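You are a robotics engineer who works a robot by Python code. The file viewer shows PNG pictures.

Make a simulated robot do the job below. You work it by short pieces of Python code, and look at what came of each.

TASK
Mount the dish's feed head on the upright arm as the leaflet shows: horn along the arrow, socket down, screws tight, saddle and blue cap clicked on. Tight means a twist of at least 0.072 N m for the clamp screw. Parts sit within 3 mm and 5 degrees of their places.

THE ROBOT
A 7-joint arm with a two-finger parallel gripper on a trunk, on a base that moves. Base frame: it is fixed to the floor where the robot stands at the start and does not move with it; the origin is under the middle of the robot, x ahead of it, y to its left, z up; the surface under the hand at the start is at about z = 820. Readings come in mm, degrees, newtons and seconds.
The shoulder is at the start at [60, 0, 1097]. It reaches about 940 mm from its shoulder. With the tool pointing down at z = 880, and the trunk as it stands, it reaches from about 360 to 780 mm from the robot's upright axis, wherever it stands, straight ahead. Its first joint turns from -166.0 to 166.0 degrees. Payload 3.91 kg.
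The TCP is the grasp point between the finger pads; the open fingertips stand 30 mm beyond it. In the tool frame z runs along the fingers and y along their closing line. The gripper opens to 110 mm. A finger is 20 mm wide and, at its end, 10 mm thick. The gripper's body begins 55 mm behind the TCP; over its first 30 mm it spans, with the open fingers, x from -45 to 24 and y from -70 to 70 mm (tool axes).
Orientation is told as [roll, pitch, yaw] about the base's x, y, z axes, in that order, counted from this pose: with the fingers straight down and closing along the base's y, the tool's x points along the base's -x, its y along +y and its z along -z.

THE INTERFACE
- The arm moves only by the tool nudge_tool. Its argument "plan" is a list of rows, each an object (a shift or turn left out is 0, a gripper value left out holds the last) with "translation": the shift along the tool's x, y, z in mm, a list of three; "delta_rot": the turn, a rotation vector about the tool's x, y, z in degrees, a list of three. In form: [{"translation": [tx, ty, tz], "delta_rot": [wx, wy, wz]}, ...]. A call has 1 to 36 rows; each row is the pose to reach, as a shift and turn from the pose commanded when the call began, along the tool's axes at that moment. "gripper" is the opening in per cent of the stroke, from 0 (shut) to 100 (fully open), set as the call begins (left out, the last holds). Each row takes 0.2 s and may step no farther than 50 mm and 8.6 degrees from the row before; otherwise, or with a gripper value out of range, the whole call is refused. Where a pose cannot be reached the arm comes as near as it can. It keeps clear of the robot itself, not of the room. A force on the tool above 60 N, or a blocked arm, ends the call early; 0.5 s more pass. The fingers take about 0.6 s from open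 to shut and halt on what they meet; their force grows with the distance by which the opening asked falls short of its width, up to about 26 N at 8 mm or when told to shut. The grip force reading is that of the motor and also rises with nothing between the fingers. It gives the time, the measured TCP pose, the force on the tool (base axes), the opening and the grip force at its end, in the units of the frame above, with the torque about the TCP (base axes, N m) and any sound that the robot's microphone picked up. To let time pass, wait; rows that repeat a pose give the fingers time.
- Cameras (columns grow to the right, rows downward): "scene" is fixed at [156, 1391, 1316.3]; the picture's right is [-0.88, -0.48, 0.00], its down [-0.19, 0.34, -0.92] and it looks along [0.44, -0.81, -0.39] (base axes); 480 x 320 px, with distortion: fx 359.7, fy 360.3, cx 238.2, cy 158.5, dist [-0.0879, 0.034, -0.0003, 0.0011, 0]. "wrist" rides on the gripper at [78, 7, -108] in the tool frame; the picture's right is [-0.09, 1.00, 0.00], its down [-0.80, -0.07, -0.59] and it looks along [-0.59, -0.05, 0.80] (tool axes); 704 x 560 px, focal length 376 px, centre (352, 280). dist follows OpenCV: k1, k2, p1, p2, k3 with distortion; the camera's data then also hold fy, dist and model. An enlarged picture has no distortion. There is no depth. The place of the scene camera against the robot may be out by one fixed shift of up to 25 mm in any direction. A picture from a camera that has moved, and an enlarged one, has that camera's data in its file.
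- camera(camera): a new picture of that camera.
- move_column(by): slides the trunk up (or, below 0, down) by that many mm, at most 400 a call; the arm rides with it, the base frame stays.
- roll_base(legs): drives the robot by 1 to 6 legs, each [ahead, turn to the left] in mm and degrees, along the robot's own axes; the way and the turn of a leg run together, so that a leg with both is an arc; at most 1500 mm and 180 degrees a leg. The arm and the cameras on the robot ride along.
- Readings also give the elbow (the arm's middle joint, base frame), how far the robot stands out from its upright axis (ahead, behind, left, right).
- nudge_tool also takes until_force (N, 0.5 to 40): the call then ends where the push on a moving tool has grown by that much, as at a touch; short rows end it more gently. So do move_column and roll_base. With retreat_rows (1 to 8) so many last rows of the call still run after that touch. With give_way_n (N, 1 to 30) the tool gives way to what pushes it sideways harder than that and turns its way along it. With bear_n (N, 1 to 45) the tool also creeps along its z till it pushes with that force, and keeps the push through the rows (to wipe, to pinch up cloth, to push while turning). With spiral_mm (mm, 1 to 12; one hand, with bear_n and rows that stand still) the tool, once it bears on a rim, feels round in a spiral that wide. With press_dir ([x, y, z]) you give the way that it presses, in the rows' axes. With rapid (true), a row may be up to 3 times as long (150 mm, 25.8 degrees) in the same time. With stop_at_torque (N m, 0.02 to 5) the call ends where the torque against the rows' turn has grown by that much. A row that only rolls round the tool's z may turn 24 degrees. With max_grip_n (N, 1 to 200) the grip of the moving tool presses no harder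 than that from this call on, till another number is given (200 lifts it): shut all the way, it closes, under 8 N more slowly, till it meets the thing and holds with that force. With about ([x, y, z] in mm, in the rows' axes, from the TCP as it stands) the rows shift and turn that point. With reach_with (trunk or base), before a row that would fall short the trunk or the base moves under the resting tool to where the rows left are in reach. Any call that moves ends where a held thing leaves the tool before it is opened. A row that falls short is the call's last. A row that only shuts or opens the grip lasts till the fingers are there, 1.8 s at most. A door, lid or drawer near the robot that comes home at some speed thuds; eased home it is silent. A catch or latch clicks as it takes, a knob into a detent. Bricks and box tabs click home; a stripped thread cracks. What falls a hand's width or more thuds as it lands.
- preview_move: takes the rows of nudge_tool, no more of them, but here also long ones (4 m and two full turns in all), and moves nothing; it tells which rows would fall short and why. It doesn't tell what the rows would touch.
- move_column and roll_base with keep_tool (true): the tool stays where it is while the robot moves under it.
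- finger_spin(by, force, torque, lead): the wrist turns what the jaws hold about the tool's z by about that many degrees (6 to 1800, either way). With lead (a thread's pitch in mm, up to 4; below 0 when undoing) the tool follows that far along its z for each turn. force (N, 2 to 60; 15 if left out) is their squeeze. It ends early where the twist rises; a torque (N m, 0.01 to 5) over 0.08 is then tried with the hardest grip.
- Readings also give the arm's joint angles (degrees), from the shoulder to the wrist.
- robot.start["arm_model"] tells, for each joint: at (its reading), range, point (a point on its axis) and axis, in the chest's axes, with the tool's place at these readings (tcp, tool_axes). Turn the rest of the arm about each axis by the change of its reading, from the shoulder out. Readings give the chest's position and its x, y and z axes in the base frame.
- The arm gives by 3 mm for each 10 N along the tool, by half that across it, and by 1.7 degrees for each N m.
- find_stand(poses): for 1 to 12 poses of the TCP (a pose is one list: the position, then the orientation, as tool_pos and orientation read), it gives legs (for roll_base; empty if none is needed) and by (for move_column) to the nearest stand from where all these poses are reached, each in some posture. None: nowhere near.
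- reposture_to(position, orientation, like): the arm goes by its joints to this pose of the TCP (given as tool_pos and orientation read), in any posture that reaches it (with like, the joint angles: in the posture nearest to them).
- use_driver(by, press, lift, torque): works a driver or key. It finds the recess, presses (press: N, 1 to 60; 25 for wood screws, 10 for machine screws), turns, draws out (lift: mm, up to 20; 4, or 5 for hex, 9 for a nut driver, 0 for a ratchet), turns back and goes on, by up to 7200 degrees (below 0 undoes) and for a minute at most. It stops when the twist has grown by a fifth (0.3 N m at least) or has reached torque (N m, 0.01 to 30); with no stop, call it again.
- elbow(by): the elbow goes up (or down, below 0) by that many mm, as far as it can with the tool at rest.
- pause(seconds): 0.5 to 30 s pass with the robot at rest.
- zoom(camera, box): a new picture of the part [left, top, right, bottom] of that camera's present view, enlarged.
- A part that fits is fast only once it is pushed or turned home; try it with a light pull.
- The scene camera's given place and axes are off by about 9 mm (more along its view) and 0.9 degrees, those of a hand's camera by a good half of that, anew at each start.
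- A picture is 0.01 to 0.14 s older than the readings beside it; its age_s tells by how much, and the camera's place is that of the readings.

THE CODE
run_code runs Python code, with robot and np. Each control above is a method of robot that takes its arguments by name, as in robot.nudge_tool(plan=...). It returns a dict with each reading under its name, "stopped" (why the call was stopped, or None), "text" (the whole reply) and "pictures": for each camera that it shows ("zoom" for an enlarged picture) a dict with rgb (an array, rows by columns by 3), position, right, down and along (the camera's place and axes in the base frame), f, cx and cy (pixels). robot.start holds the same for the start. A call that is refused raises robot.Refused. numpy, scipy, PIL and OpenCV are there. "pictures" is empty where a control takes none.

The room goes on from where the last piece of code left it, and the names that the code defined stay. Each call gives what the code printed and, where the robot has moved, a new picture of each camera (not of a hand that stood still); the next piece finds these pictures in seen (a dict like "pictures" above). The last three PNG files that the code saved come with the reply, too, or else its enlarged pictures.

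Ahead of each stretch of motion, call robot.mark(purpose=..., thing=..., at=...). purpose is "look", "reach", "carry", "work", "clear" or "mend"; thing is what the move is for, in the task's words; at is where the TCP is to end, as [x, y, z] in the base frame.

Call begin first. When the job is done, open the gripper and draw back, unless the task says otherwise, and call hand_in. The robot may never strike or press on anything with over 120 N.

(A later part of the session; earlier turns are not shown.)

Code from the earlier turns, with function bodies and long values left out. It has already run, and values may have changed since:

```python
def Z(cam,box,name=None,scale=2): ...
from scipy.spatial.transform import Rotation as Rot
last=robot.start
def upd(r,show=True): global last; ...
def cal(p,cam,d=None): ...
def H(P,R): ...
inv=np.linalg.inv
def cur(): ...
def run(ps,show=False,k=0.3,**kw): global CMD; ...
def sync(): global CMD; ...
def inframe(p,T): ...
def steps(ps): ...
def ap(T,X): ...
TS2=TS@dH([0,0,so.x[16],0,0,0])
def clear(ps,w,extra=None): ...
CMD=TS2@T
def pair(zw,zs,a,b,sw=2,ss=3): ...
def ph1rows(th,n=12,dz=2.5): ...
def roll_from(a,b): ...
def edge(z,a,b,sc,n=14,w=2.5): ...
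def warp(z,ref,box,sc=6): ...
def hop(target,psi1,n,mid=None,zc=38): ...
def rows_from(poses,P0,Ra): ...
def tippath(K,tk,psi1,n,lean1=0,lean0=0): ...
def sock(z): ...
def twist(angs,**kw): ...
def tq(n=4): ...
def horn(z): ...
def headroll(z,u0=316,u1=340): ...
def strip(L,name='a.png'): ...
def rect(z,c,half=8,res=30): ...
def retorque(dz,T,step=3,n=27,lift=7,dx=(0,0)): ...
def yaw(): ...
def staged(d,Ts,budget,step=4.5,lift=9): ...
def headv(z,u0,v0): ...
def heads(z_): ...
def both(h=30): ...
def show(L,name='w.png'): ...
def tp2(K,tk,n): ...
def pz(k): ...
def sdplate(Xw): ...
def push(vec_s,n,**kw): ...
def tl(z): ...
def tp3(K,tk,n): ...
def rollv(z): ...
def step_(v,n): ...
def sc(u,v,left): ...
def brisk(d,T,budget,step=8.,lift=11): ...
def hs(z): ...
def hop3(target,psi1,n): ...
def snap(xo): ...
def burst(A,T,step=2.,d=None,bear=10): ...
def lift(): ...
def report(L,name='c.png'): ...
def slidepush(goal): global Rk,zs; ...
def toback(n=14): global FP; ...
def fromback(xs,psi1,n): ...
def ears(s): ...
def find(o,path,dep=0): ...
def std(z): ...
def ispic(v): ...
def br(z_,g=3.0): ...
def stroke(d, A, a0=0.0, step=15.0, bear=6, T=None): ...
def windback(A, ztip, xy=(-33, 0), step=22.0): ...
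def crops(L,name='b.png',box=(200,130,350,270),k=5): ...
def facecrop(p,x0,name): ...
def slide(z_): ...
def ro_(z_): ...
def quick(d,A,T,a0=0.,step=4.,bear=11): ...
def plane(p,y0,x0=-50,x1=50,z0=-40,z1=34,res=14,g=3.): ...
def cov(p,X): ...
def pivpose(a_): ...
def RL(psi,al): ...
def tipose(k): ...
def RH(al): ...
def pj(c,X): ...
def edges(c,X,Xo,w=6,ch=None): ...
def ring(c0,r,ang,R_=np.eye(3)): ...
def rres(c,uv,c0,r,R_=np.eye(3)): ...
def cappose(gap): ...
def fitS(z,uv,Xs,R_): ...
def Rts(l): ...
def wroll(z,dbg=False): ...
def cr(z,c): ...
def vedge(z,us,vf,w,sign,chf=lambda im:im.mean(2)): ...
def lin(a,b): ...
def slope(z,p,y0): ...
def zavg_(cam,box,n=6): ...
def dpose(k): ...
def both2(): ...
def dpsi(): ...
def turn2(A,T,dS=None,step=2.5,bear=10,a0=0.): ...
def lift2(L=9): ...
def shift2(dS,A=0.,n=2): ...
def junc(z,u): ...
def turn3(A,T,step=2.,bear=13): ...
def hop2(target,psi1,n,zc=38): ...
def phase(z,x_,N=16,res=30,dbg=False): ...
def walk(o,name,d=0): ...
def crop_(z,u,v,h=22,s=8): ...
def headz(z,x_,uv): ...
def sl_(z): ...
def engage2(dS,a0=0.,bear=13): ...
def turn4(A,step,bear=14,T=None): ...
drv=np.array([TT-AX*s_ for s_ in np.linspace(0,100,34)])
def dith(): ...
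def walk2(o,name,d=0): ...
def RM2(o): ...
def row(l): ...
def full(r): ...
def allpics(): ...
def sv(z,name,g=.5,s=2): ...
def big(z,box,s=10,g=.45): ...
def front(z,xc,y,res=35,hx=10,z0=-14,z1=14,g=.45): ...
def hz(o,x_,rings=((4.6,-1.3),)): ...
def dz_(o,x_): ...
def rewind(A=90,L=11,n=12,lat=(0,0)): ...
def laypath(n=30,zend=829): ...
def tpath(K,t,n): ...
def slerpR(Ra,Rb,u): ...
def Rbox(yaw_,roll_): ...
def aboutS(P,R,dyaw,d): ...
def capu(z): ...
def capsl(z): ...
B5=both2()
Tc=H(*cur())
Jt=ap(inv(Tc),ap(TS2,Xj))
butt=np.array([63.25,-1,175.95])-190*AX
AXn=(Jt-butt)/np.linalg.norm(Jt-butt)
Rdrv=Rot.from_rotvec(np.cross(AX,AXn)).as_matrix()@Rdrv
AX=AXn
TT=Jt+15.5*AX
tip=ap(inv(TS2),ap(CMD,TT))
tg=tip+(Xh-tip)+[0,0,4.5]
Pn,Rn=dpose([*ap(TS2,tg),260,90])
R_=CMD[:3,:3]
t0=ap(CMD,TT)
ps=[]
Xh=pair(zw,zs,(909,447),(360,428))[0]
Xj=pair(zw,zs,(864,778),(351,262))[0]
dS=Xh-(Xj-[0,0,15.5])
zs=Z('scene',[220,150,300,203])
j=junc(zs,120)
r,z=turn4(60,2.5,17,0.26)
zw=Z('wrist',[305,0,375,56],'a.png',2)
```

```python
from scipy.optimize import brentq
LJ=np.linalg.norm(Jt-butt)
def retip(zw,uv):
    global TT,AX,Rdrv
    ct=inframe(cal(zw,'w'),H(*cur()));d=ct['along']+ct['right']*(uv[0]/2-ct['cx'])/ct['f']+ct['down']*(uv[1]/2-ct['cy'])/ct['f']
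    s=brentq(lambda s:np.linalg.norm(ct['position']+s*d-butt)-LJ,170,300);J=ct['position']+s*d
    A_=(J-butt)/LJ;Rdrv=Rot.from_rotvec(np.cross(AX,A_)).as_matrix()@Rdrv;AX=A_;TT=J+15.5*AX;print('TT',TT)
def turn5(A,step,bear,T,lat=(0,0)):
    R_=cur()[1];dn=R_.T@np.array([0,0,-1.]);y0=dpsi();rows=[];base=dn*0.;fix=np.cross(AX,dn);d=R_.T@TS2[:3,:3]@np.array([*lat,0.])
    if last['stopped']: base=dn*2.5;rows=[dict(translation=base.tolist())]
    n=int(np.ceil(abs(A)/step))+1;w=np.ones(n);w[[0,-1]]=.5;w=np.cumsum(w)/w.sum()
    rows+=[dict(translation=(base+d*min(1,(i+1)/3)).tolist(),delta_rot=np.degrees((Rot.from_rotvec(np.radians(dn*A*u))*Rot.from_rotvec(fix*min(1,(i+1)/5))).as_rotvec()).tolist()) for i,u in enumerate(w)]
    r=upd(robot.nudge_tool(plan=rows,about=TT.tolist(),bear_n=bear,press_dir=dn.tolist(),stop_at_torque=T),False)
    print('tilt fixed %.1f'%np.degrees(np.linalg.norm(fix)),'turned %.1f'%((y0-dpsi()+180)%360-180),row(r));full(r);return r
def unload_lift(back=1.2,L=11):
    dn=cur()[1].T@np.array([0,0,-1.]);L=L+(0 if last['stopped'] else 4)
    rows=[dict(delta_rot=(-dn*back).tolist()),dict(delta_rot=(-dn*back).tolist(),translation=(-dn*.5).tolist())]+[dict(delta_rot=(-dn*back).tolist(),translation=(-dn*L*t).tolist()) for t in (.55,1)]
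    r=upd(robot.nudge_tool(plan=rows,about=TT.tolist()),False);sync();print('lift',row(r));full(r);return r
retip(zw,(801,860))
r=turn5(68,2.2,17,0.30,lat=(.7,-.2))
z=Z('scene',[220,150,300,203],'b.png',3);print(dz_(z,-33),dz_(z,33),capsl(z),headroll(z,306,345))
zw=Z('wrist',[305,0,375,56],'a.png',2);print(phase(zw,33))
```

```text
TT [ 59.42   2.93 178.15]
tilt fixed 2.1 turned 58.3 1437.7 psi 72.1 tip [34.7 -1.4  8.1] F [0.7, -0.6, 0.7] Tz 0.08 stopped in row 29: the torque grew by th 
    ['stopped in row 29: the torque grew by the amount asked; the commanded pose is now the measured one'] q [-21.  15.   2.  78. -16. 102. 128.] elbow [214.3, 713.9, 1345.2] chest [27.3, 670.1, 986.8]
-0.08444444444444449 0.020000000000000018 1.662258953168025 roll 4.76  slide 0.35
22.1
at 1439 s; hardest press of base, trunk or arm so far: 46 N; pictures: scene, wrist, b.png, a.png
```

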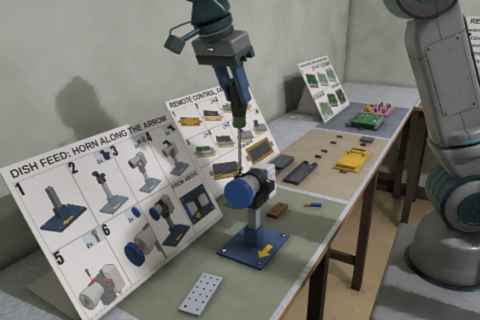

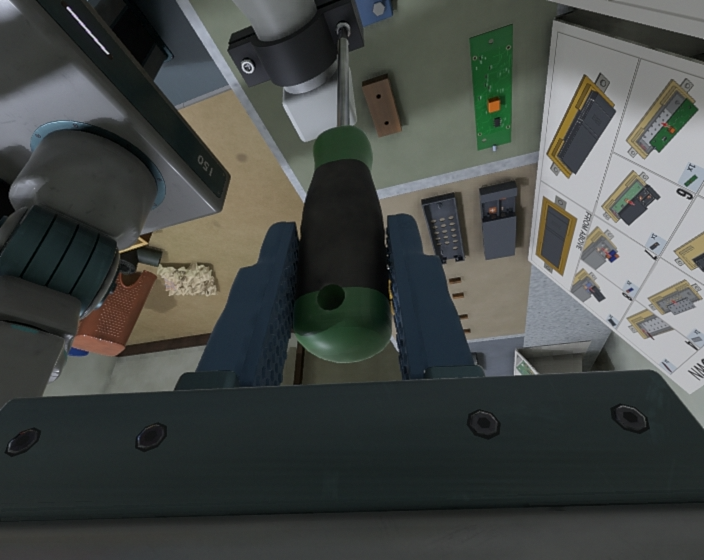

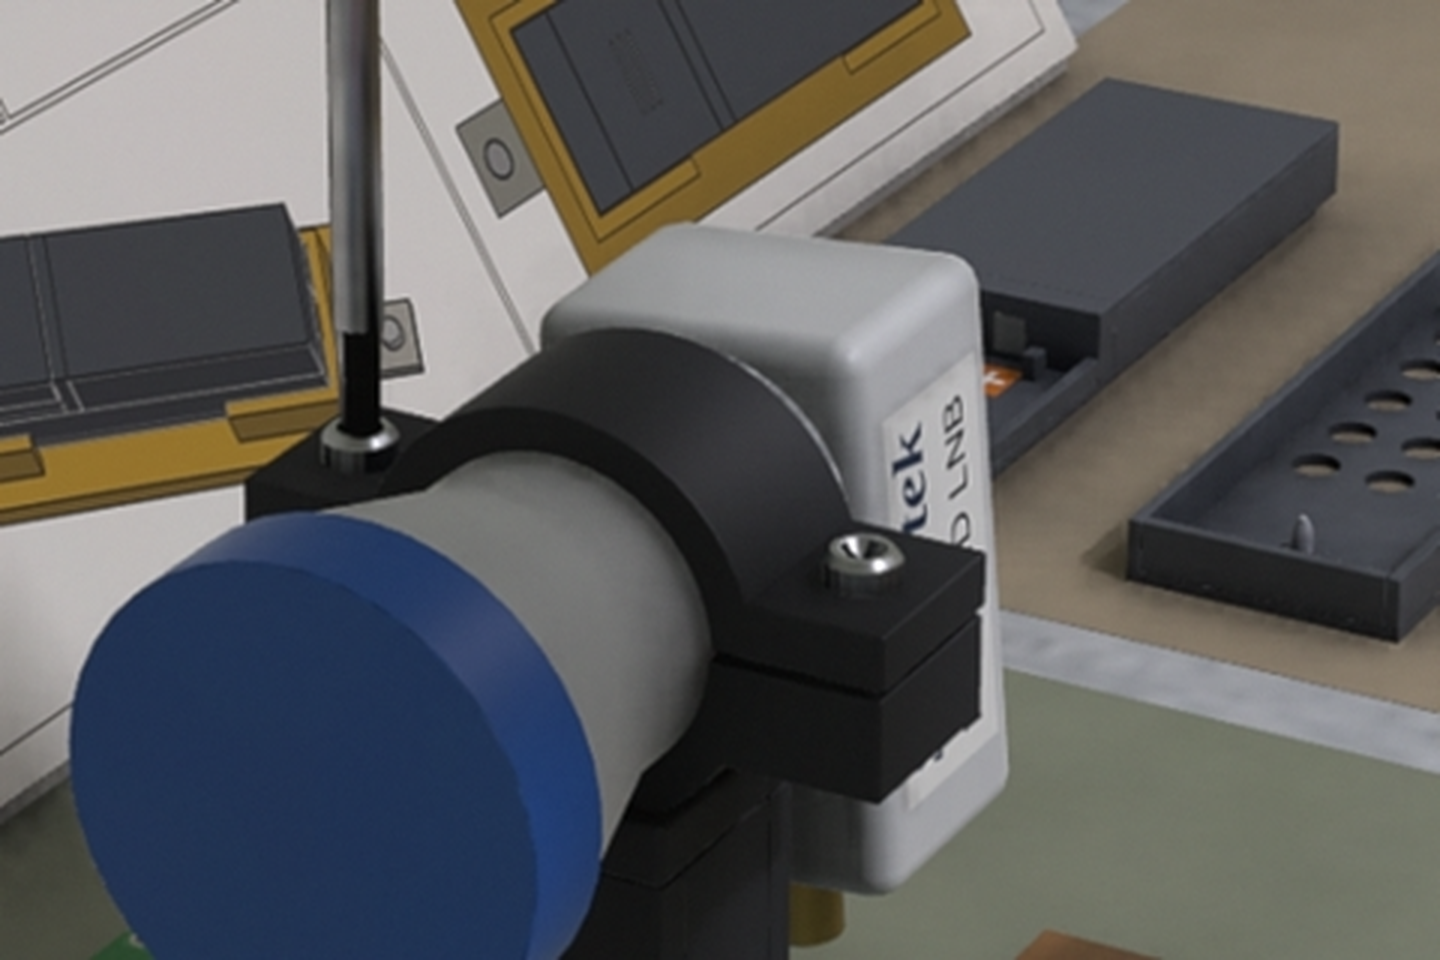

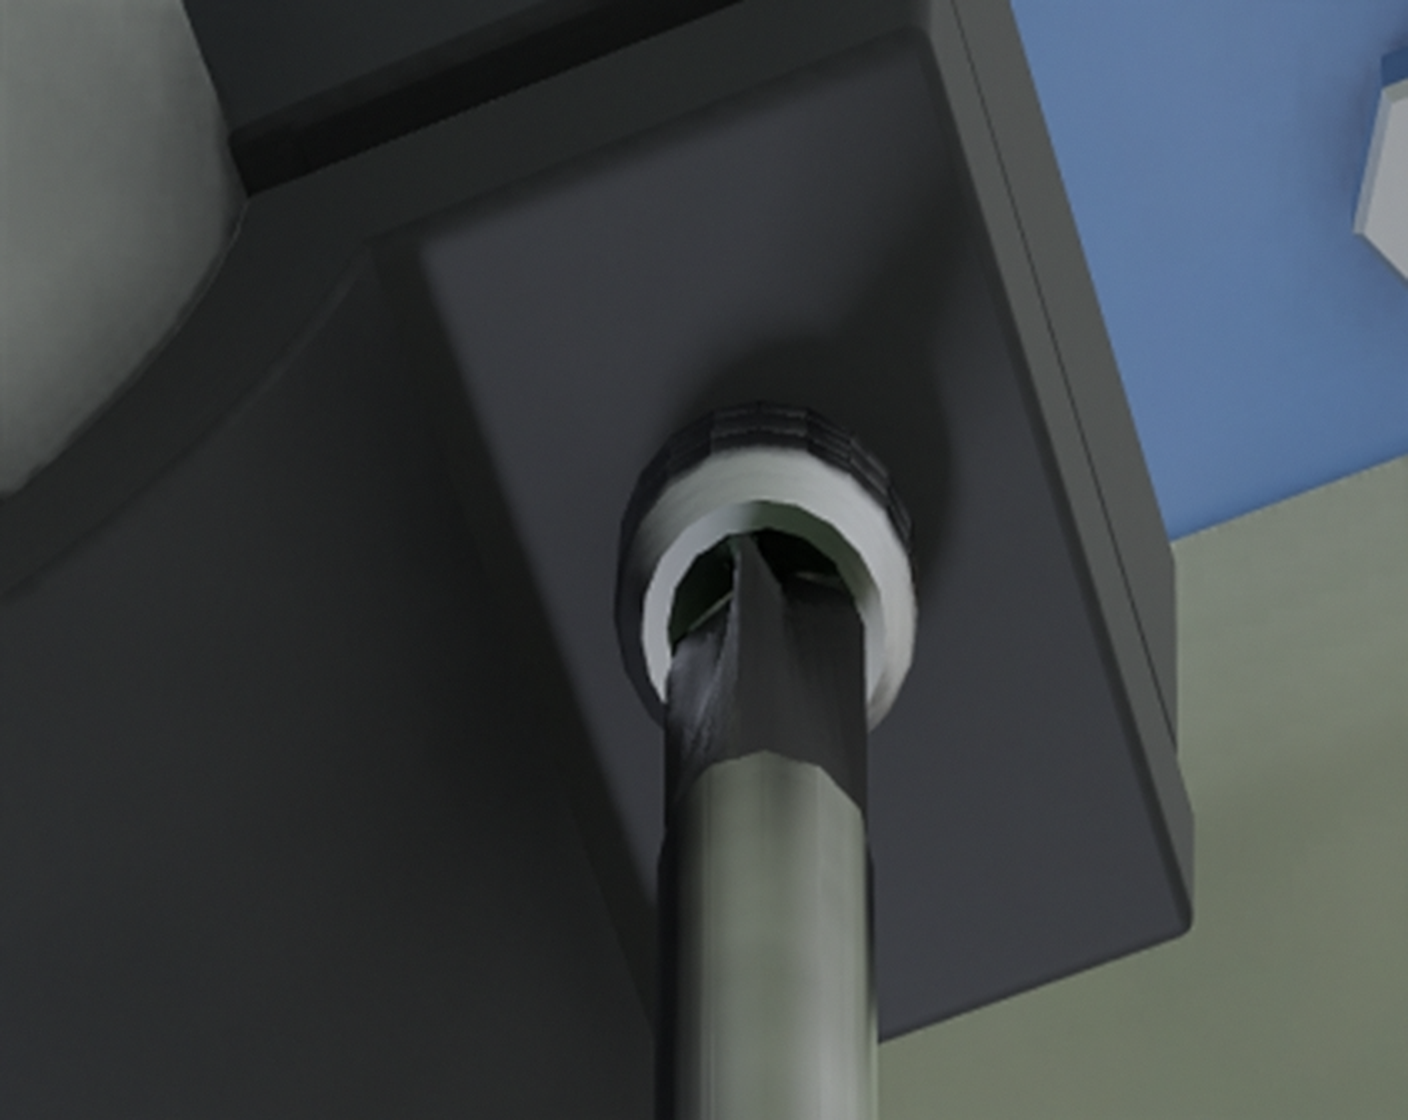

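```python
robot.mark(purpose='clear',thing='clamp screw',at=[float(x) for x in cur()[0]+[0,0,14]])
r=unload_lift(.8,14)
zw=Z('wrist',[305,0,375,56],'a.png',2);zs=Z('scene',[220,150,300,203]);print(dz_(zs,-33),dz_(zs,33),capsl(zs),headroll(zs,306,345))
B6=both2();show([B5,B6],'c.png');print(phase(B6[0],-33),phase(B6[1],33))
```

```text
lift 1442.6 psi 72.4 tip [32.9  0.4 20.8] F [0.3, -0.8, -1.3] Tz -0.02  
    [] q [-22.  15.   2.  75. -16. 104. 127.] elbow [215.4, 713.0, 1345.0] chest [27.4, 670.2, 987.1]
-0.07269841269841278 0.02793650793650796 1.6071625344352434 roll 4.65  slide 0.70
21.7 20.2
at 1444 s; hardest press of base, trunk or arm so far: 46 N; pictures: scene, wrist, a.png, c.png
```

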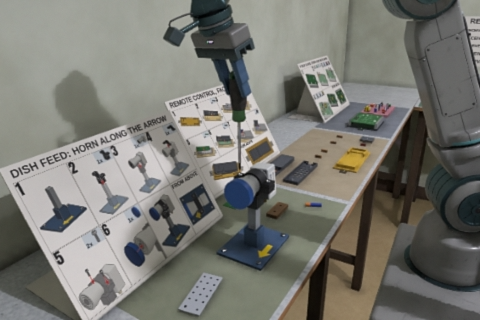

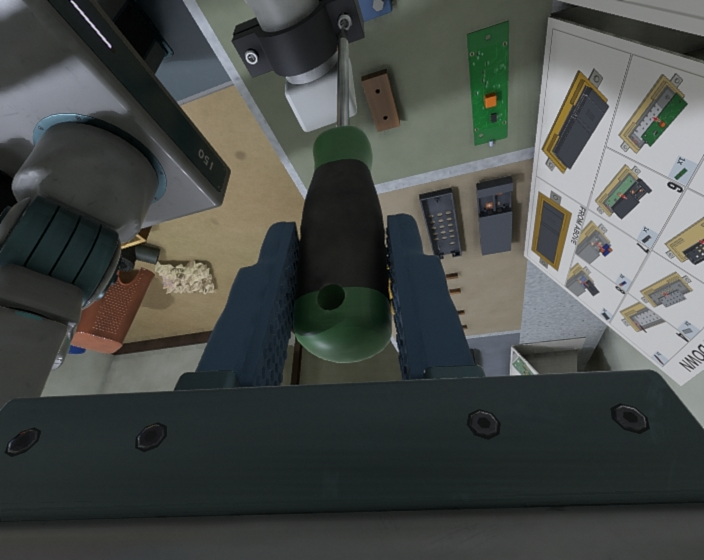

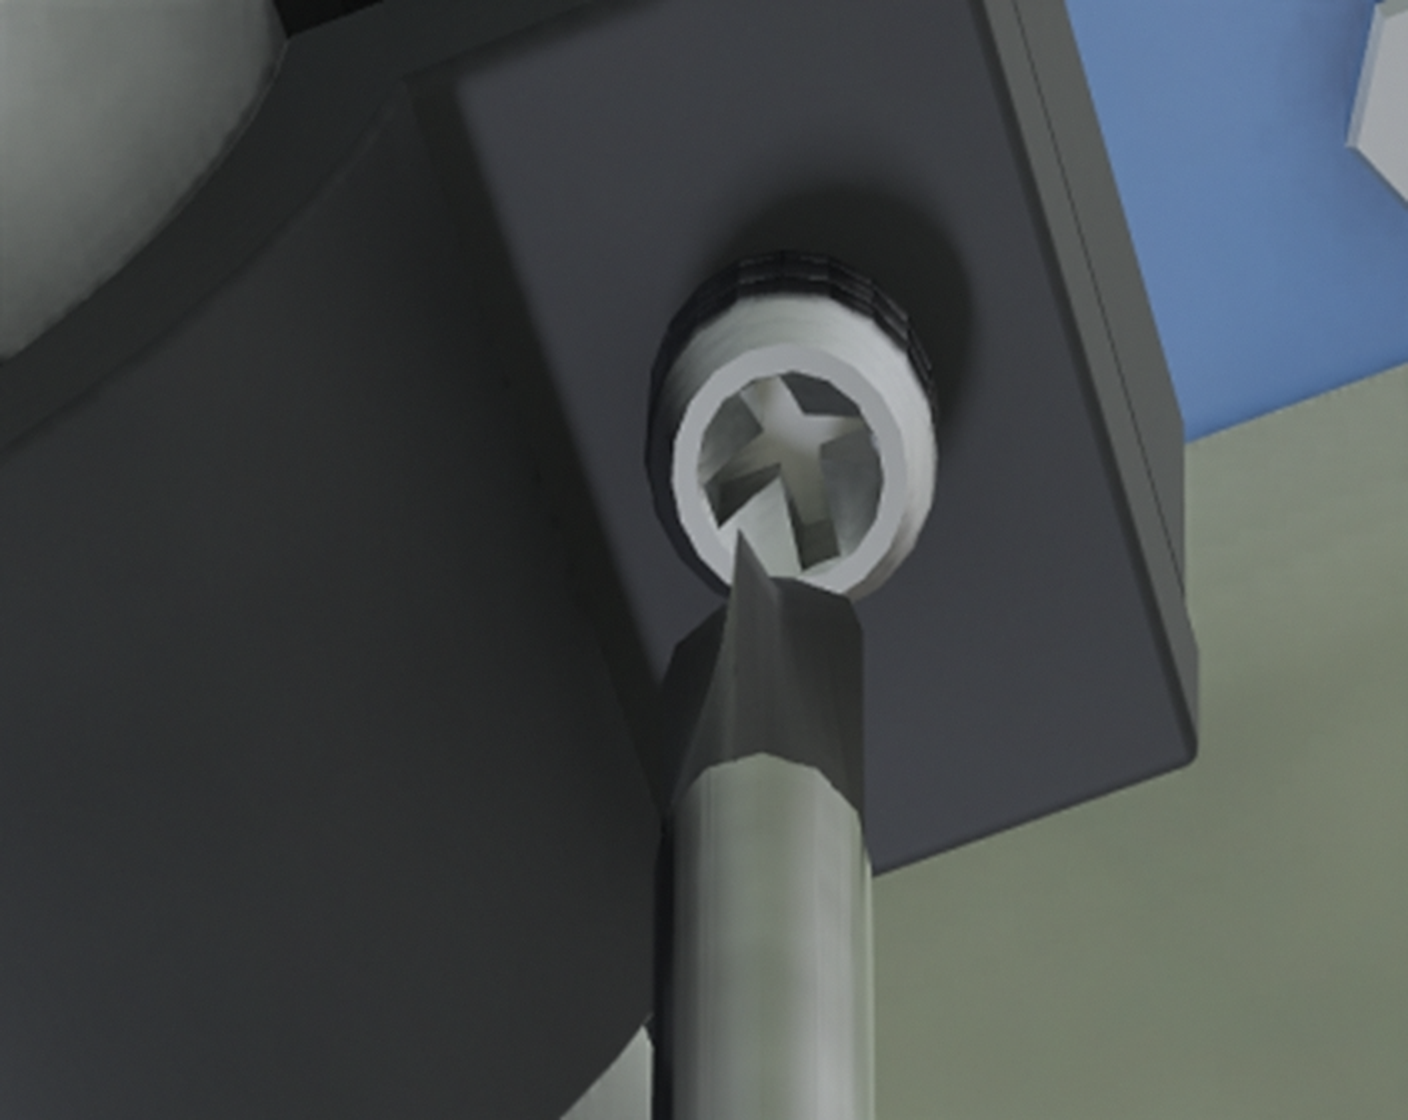

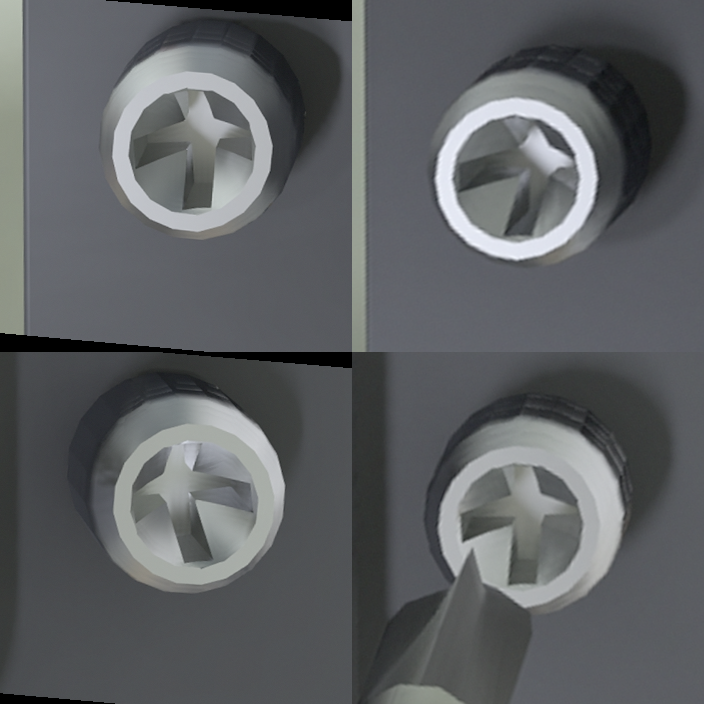

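```python
retip(zw,(763,862));sync()
ps=hop2([-33,.8,16.5],163.5,14);print(steps(ps));clear(ps,32,drv)
robot.mark(purpose='reach',thing='clamp screw',at=[float(x) for x in ps[-1][0]])
r=run(ps,k=1);full(r);print(dpsi())
zw=Z('wrist',[305,0,375,56],'a.png',2);zs=Z('scene',[220,150,300,203],'b.png',3);print(phase(zw,-33))
```

```text
TT [ 59.53   1.71 178.13]
(np.float64(11.982145311118416), np.float64(7.00176635079708))
clearance work/leaflet/table [ 10.91 173.67 175.99] [ 0  0 13]
t 1446.9 pos [ 435.01  776.25 1183.03] ori [ -0.38 -20.05 -16.35] F [1.0, -1.1, -1.5] T [0.01, 0.0, 0.01] w 32.6 g 26.4 stop None {'hardest press of base, trunk or arm so far': '46 N', 'stops so far': 4}
  q [-23.5, -11.9, 2.8, 106.9, -13.6, 70.3, 43.7] elbow [49.9, 656.3, 1369.2] chest z 987.1
    [] q [-24. -12.   3. 107. -14.  70.  44.] elbow [49.9, 656.3, 1369.2] chest [27.4, 670.2, 987.1]
163.49294875334456
21.8
at 1447 s; hardest press of base, trunk or arm so far: 46 N; pictures: scene, wrist, a.png, b.png
```

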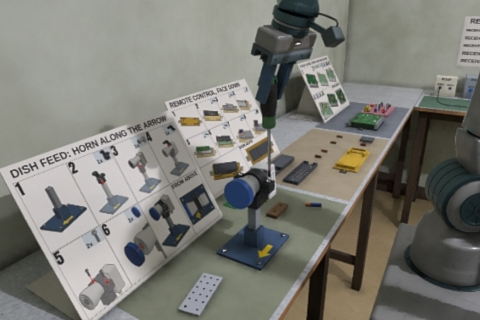

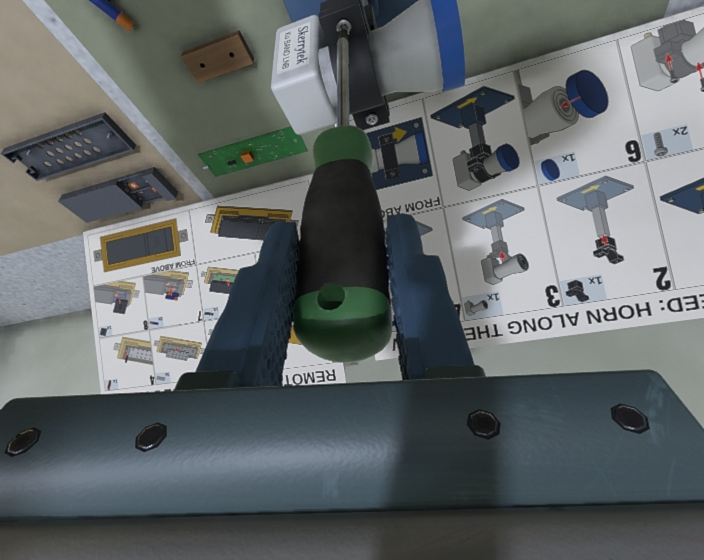

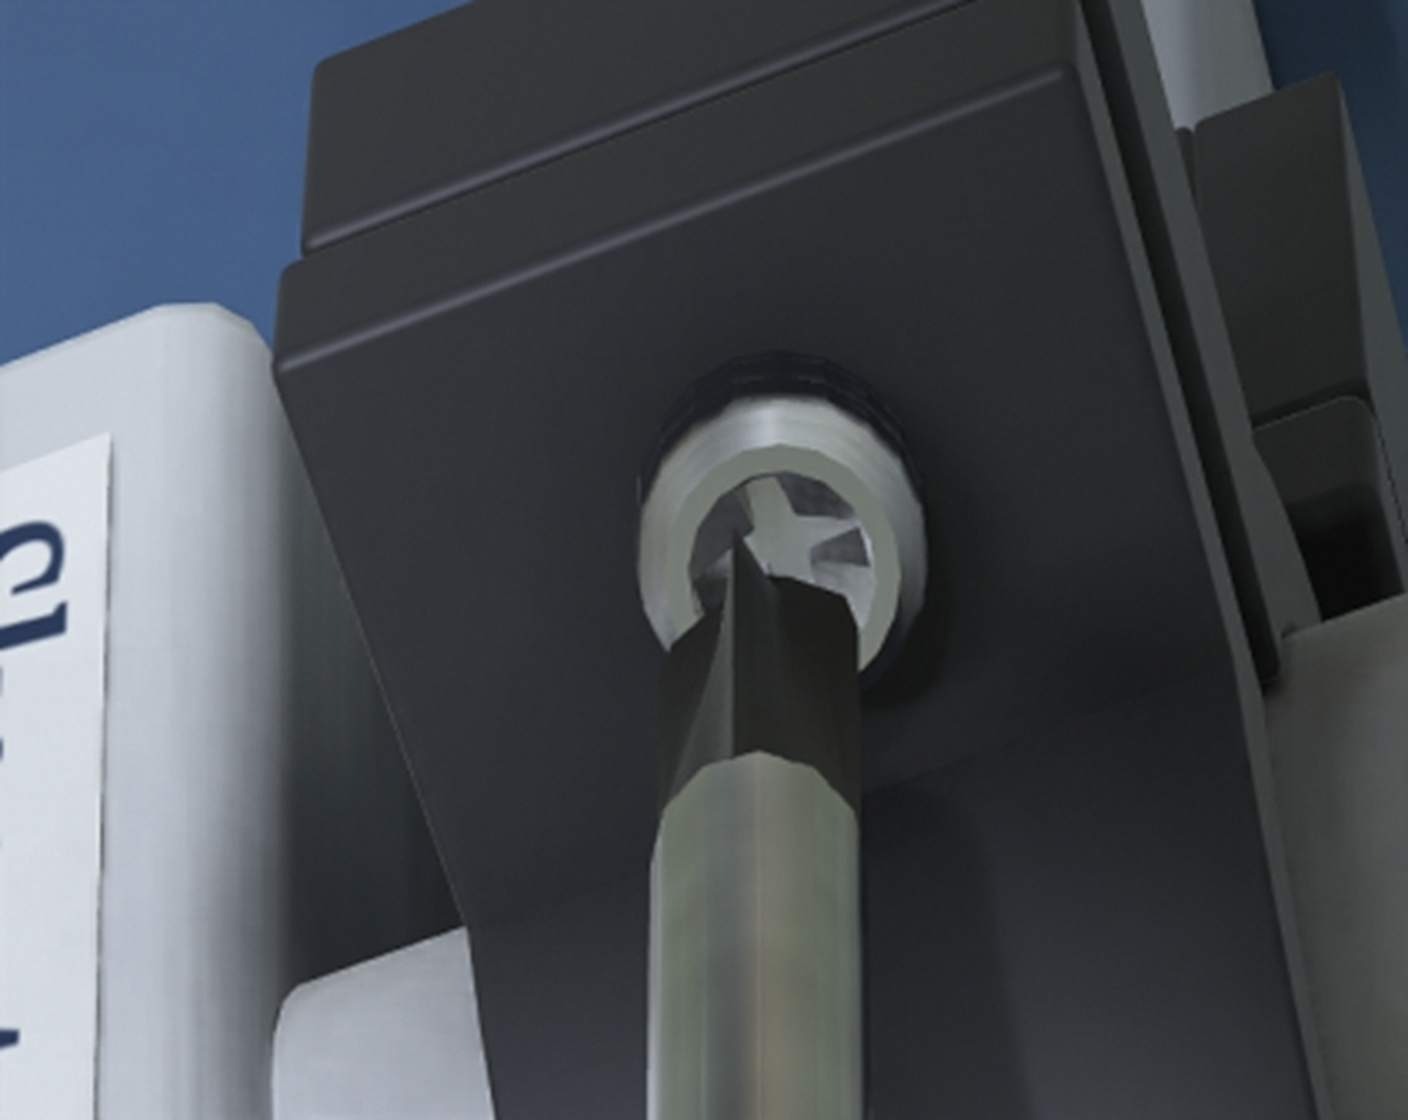

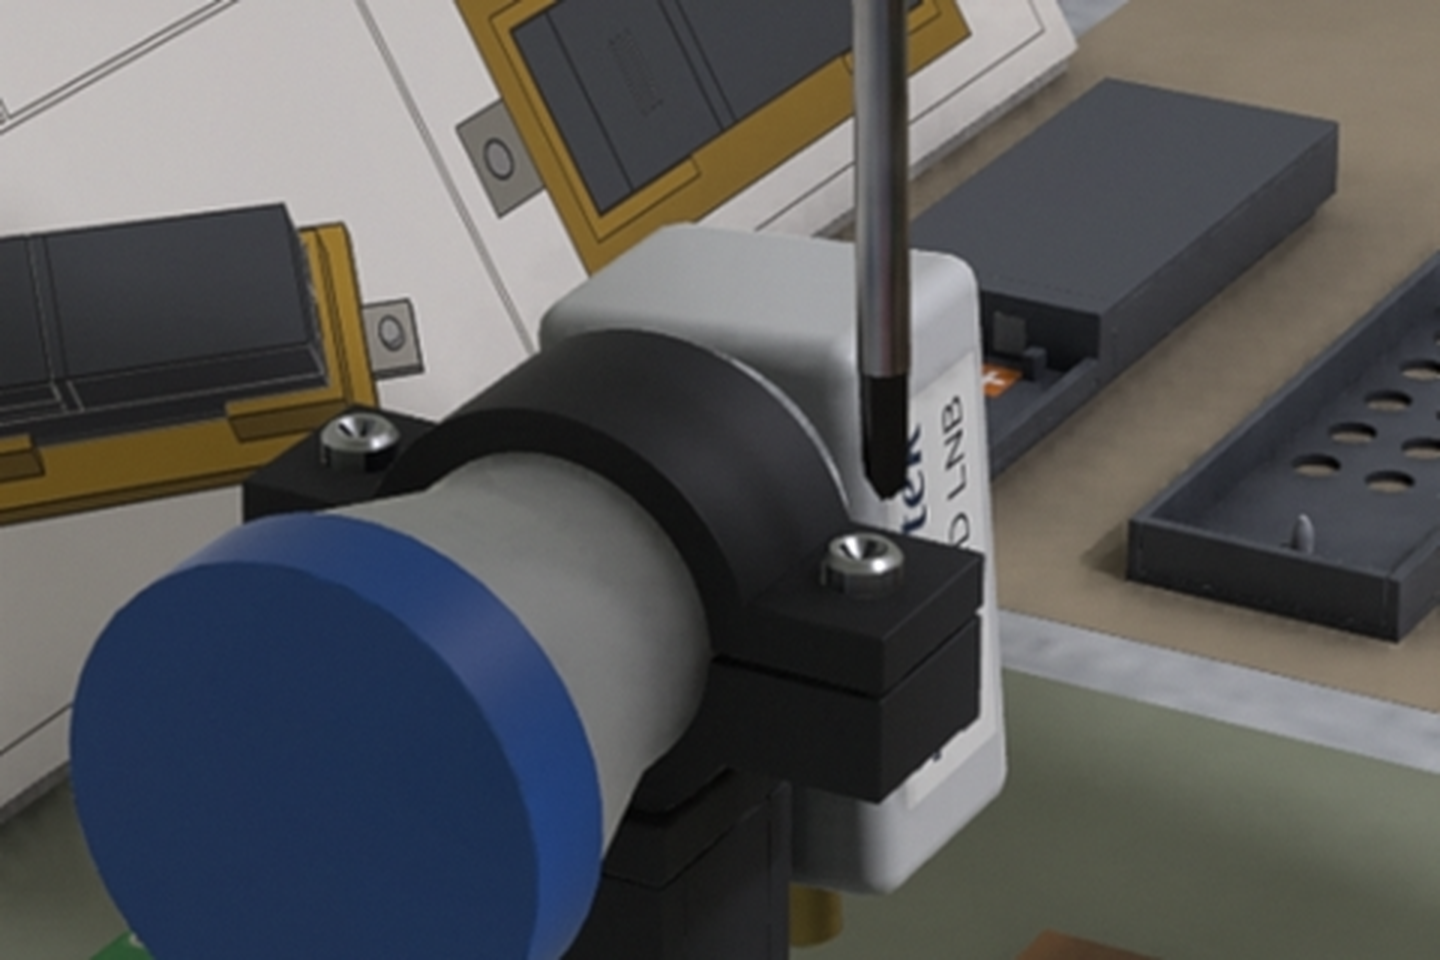

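```python
Xh=pair(zw,zs,(782,579),(863,549))[0];Xj=pair(zw,zs,(757,860),(886,373))[0];dS=Xh-(Xj-[0,0,15.5]);print(Xh,Xj,dS)
robot.mark(purpose='work',thing='clamp screw',at=[float(x) for x in cur()[0]+TS2[:3,:3]@dS])
shift2([dS[0],dS[1],dS[2]+2.5],0,1)
r=engage2([0,0,-2.5]);full(r)
j=junc(Z('scene',[220,150,300,203]),288);print(j)
if j>449:
    r=turn5(46,2.2,18,0.42)
    zw0=Z('wrist',[305,0,375,56])
    if r['stopped'] and dpsi()<131: r=unload_lift(.7,12)
    print('phase in',phase(zw0,-33))
zw=Z('wrist',[305,0,375,56],'a.png',2);zs=Z('scene',[220,150,300,203],'b.png',3);print(dz_(zs,-33),dz_(zs,33),capsl(zs),headroll(zs,306,345))
B7=both2();show([B6,B7],'c.png');print(phase(B7[0],-33),phase(B7[1],33))
```

```text
[-32.92   0.14  11.69] [-35.31   0.02  33.86] [ 2.39  0.12 -6.66]
engage 1449.0 [-1.6, -0.3, 10.0] [-0.1, 0.13, 0.0] None None psi 164.0 tip [-29.87   1.32   7.25]
    [] q [-23. -12.   3. 108. -14.  69.  43.] elbow [47.3, 656.1, 1368.6] chest [26.3, 669.4, 987.9]
454.5
tilt fixed 0.3 turned 38.6 1455.7 psi 125.4 tip [-32.4  -0.    6.5] F [0.3, 0.4, 0.9] Tz 0.21 stopped in row 20: the torque grew by th 
    ['stopped in row 20: the torque grew by the amount asked; the commanded pose is now the measured one'] q [-20.  -4.  10. 101. -20.  82.  85.] elbow [91.0, 677.4, 1371.0] chest [26.6, 668.9, 988.0]
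lift 1457.1 psi 125.7 tip [-30.2   1.5  18.5] F [0.3, 0.5, -1.3] Tz 0.01  
    [] q [-20.  -5.  10. 100. -20.  83.  85.] elbow [89.8, 678.2, 1370.1] chest [26.8, 669.0, 988.3]
phase in 11.9
-0.13365079365079377 0.018730158730158746 1.0699724517906155 roll 4.70  slide 0.30
11.7 18.8
at 1457 s; hardest press of base, trunk or arm so far: 46 N; pictures: scene, wrist, a.png, b.png, c.png
```

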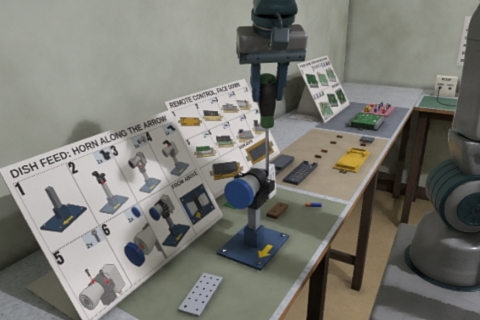

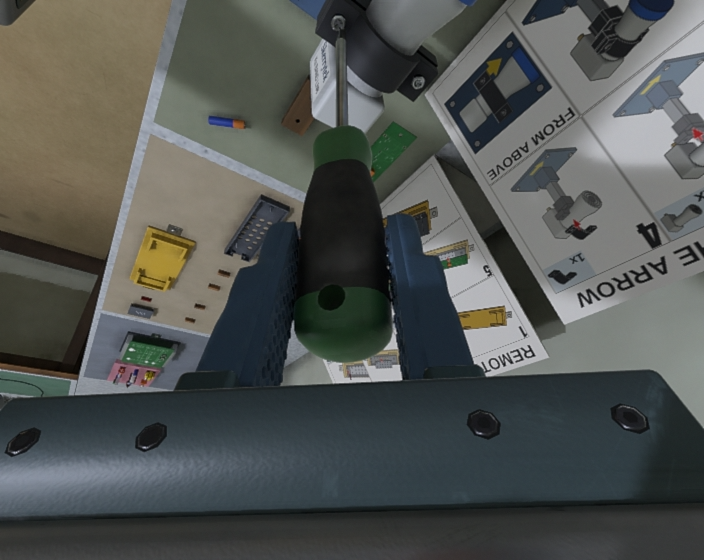

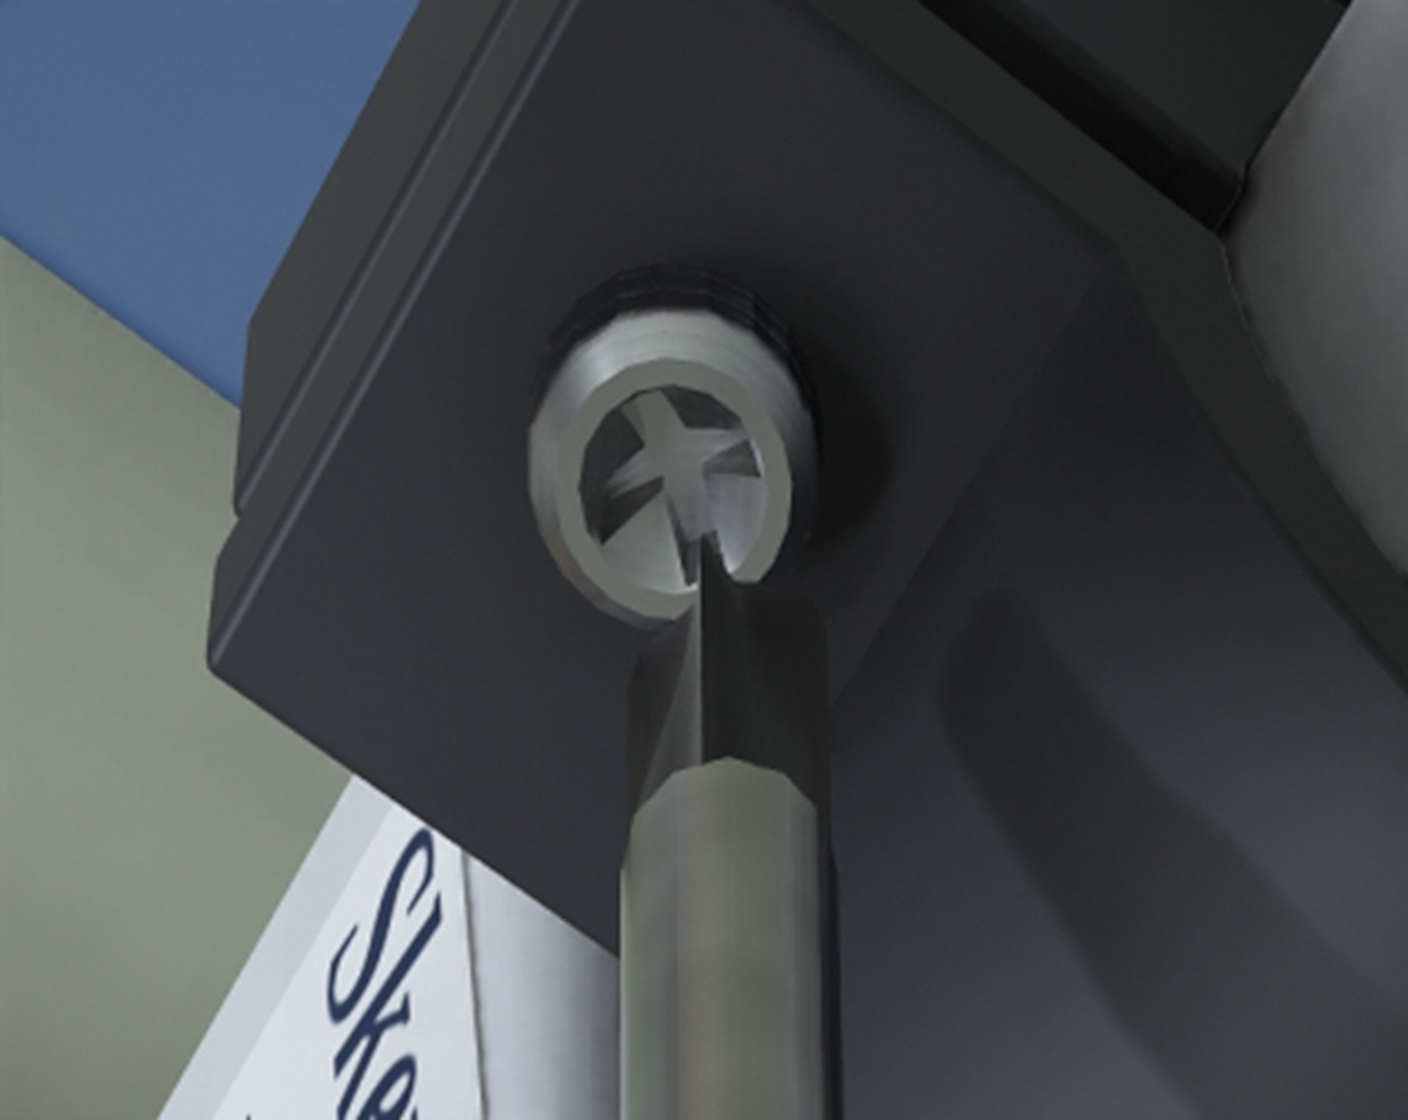

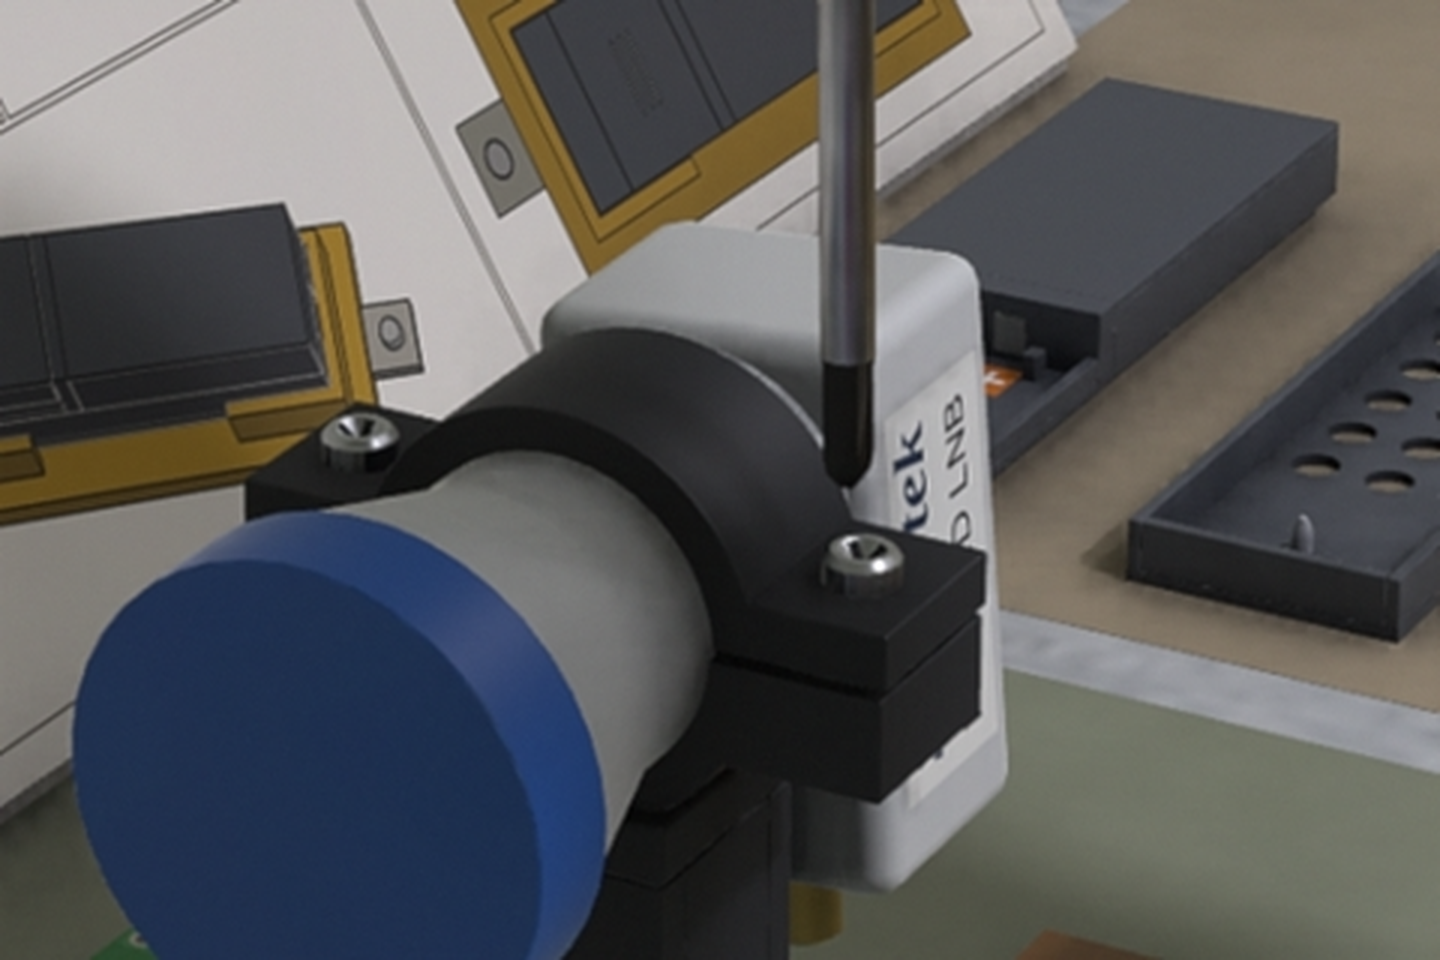

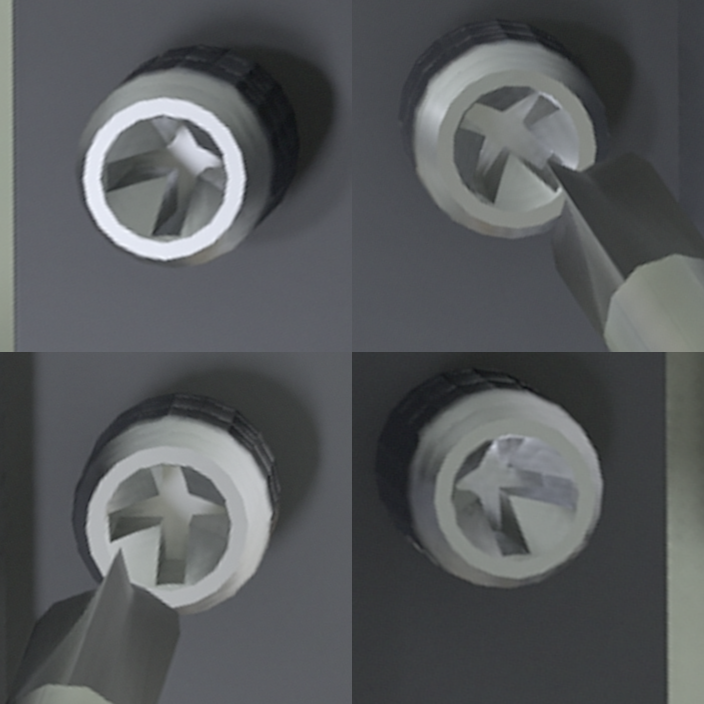

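```python
retip(zw,(727,866));sync()
ps=hop2([33.3,.6,16],166.5,9);print(steps(ps));clear(ps,32,drv)
robot.mark(purpose='reach',thing='clamp screw',at=[float(x) for x in ps[-1][0]])
r=run(ps,k=1);full(r);print(dpsi())
zw=Z('wrist',[305,0,375,56],'a.png',2);zs=Z('scene',[220,150,300,203],'b.png',3);print(phase(zw,33),phase(Z('wrist',[305,0,375,56]),33))
```

```text
TT [ 59.56   0.59 178.13]
(np.float64(17.25513001983851), np.float64(5.11293341644169))
clearance work/leaflet/table [  7.5  167.44 175.46] [7 8 8]
t 1459.5 pos [ 502.37  772.19 1181.84] ori [ -0.52 -19.84 -13.1 ] F [0.0, -0.2, 0.0] T [0.05, -0.02, 0.02] w 32.6 g 25.8 stop None {'hardest press of base, trunk or arm so far': '46 N', 'stops so far': 4}
  q [-17.8, -3.0, 3.3, 98.2, -11.5, 68.5, 35.0] elbow [102.4, 673.3, 1370.8] chest z 988.2
    [] q [-18.  -3.   3.  98. -12.  68.  35.] elbow [102.4, 673.3, 1370.8] chest [26.7, 668.9, 988.2]
166.69321274798787
20.8 17.8
at 1460 s; hardest press of base, trunk or arm so far: 46 N; pictures: scene, wrist, a.png, b.png
```

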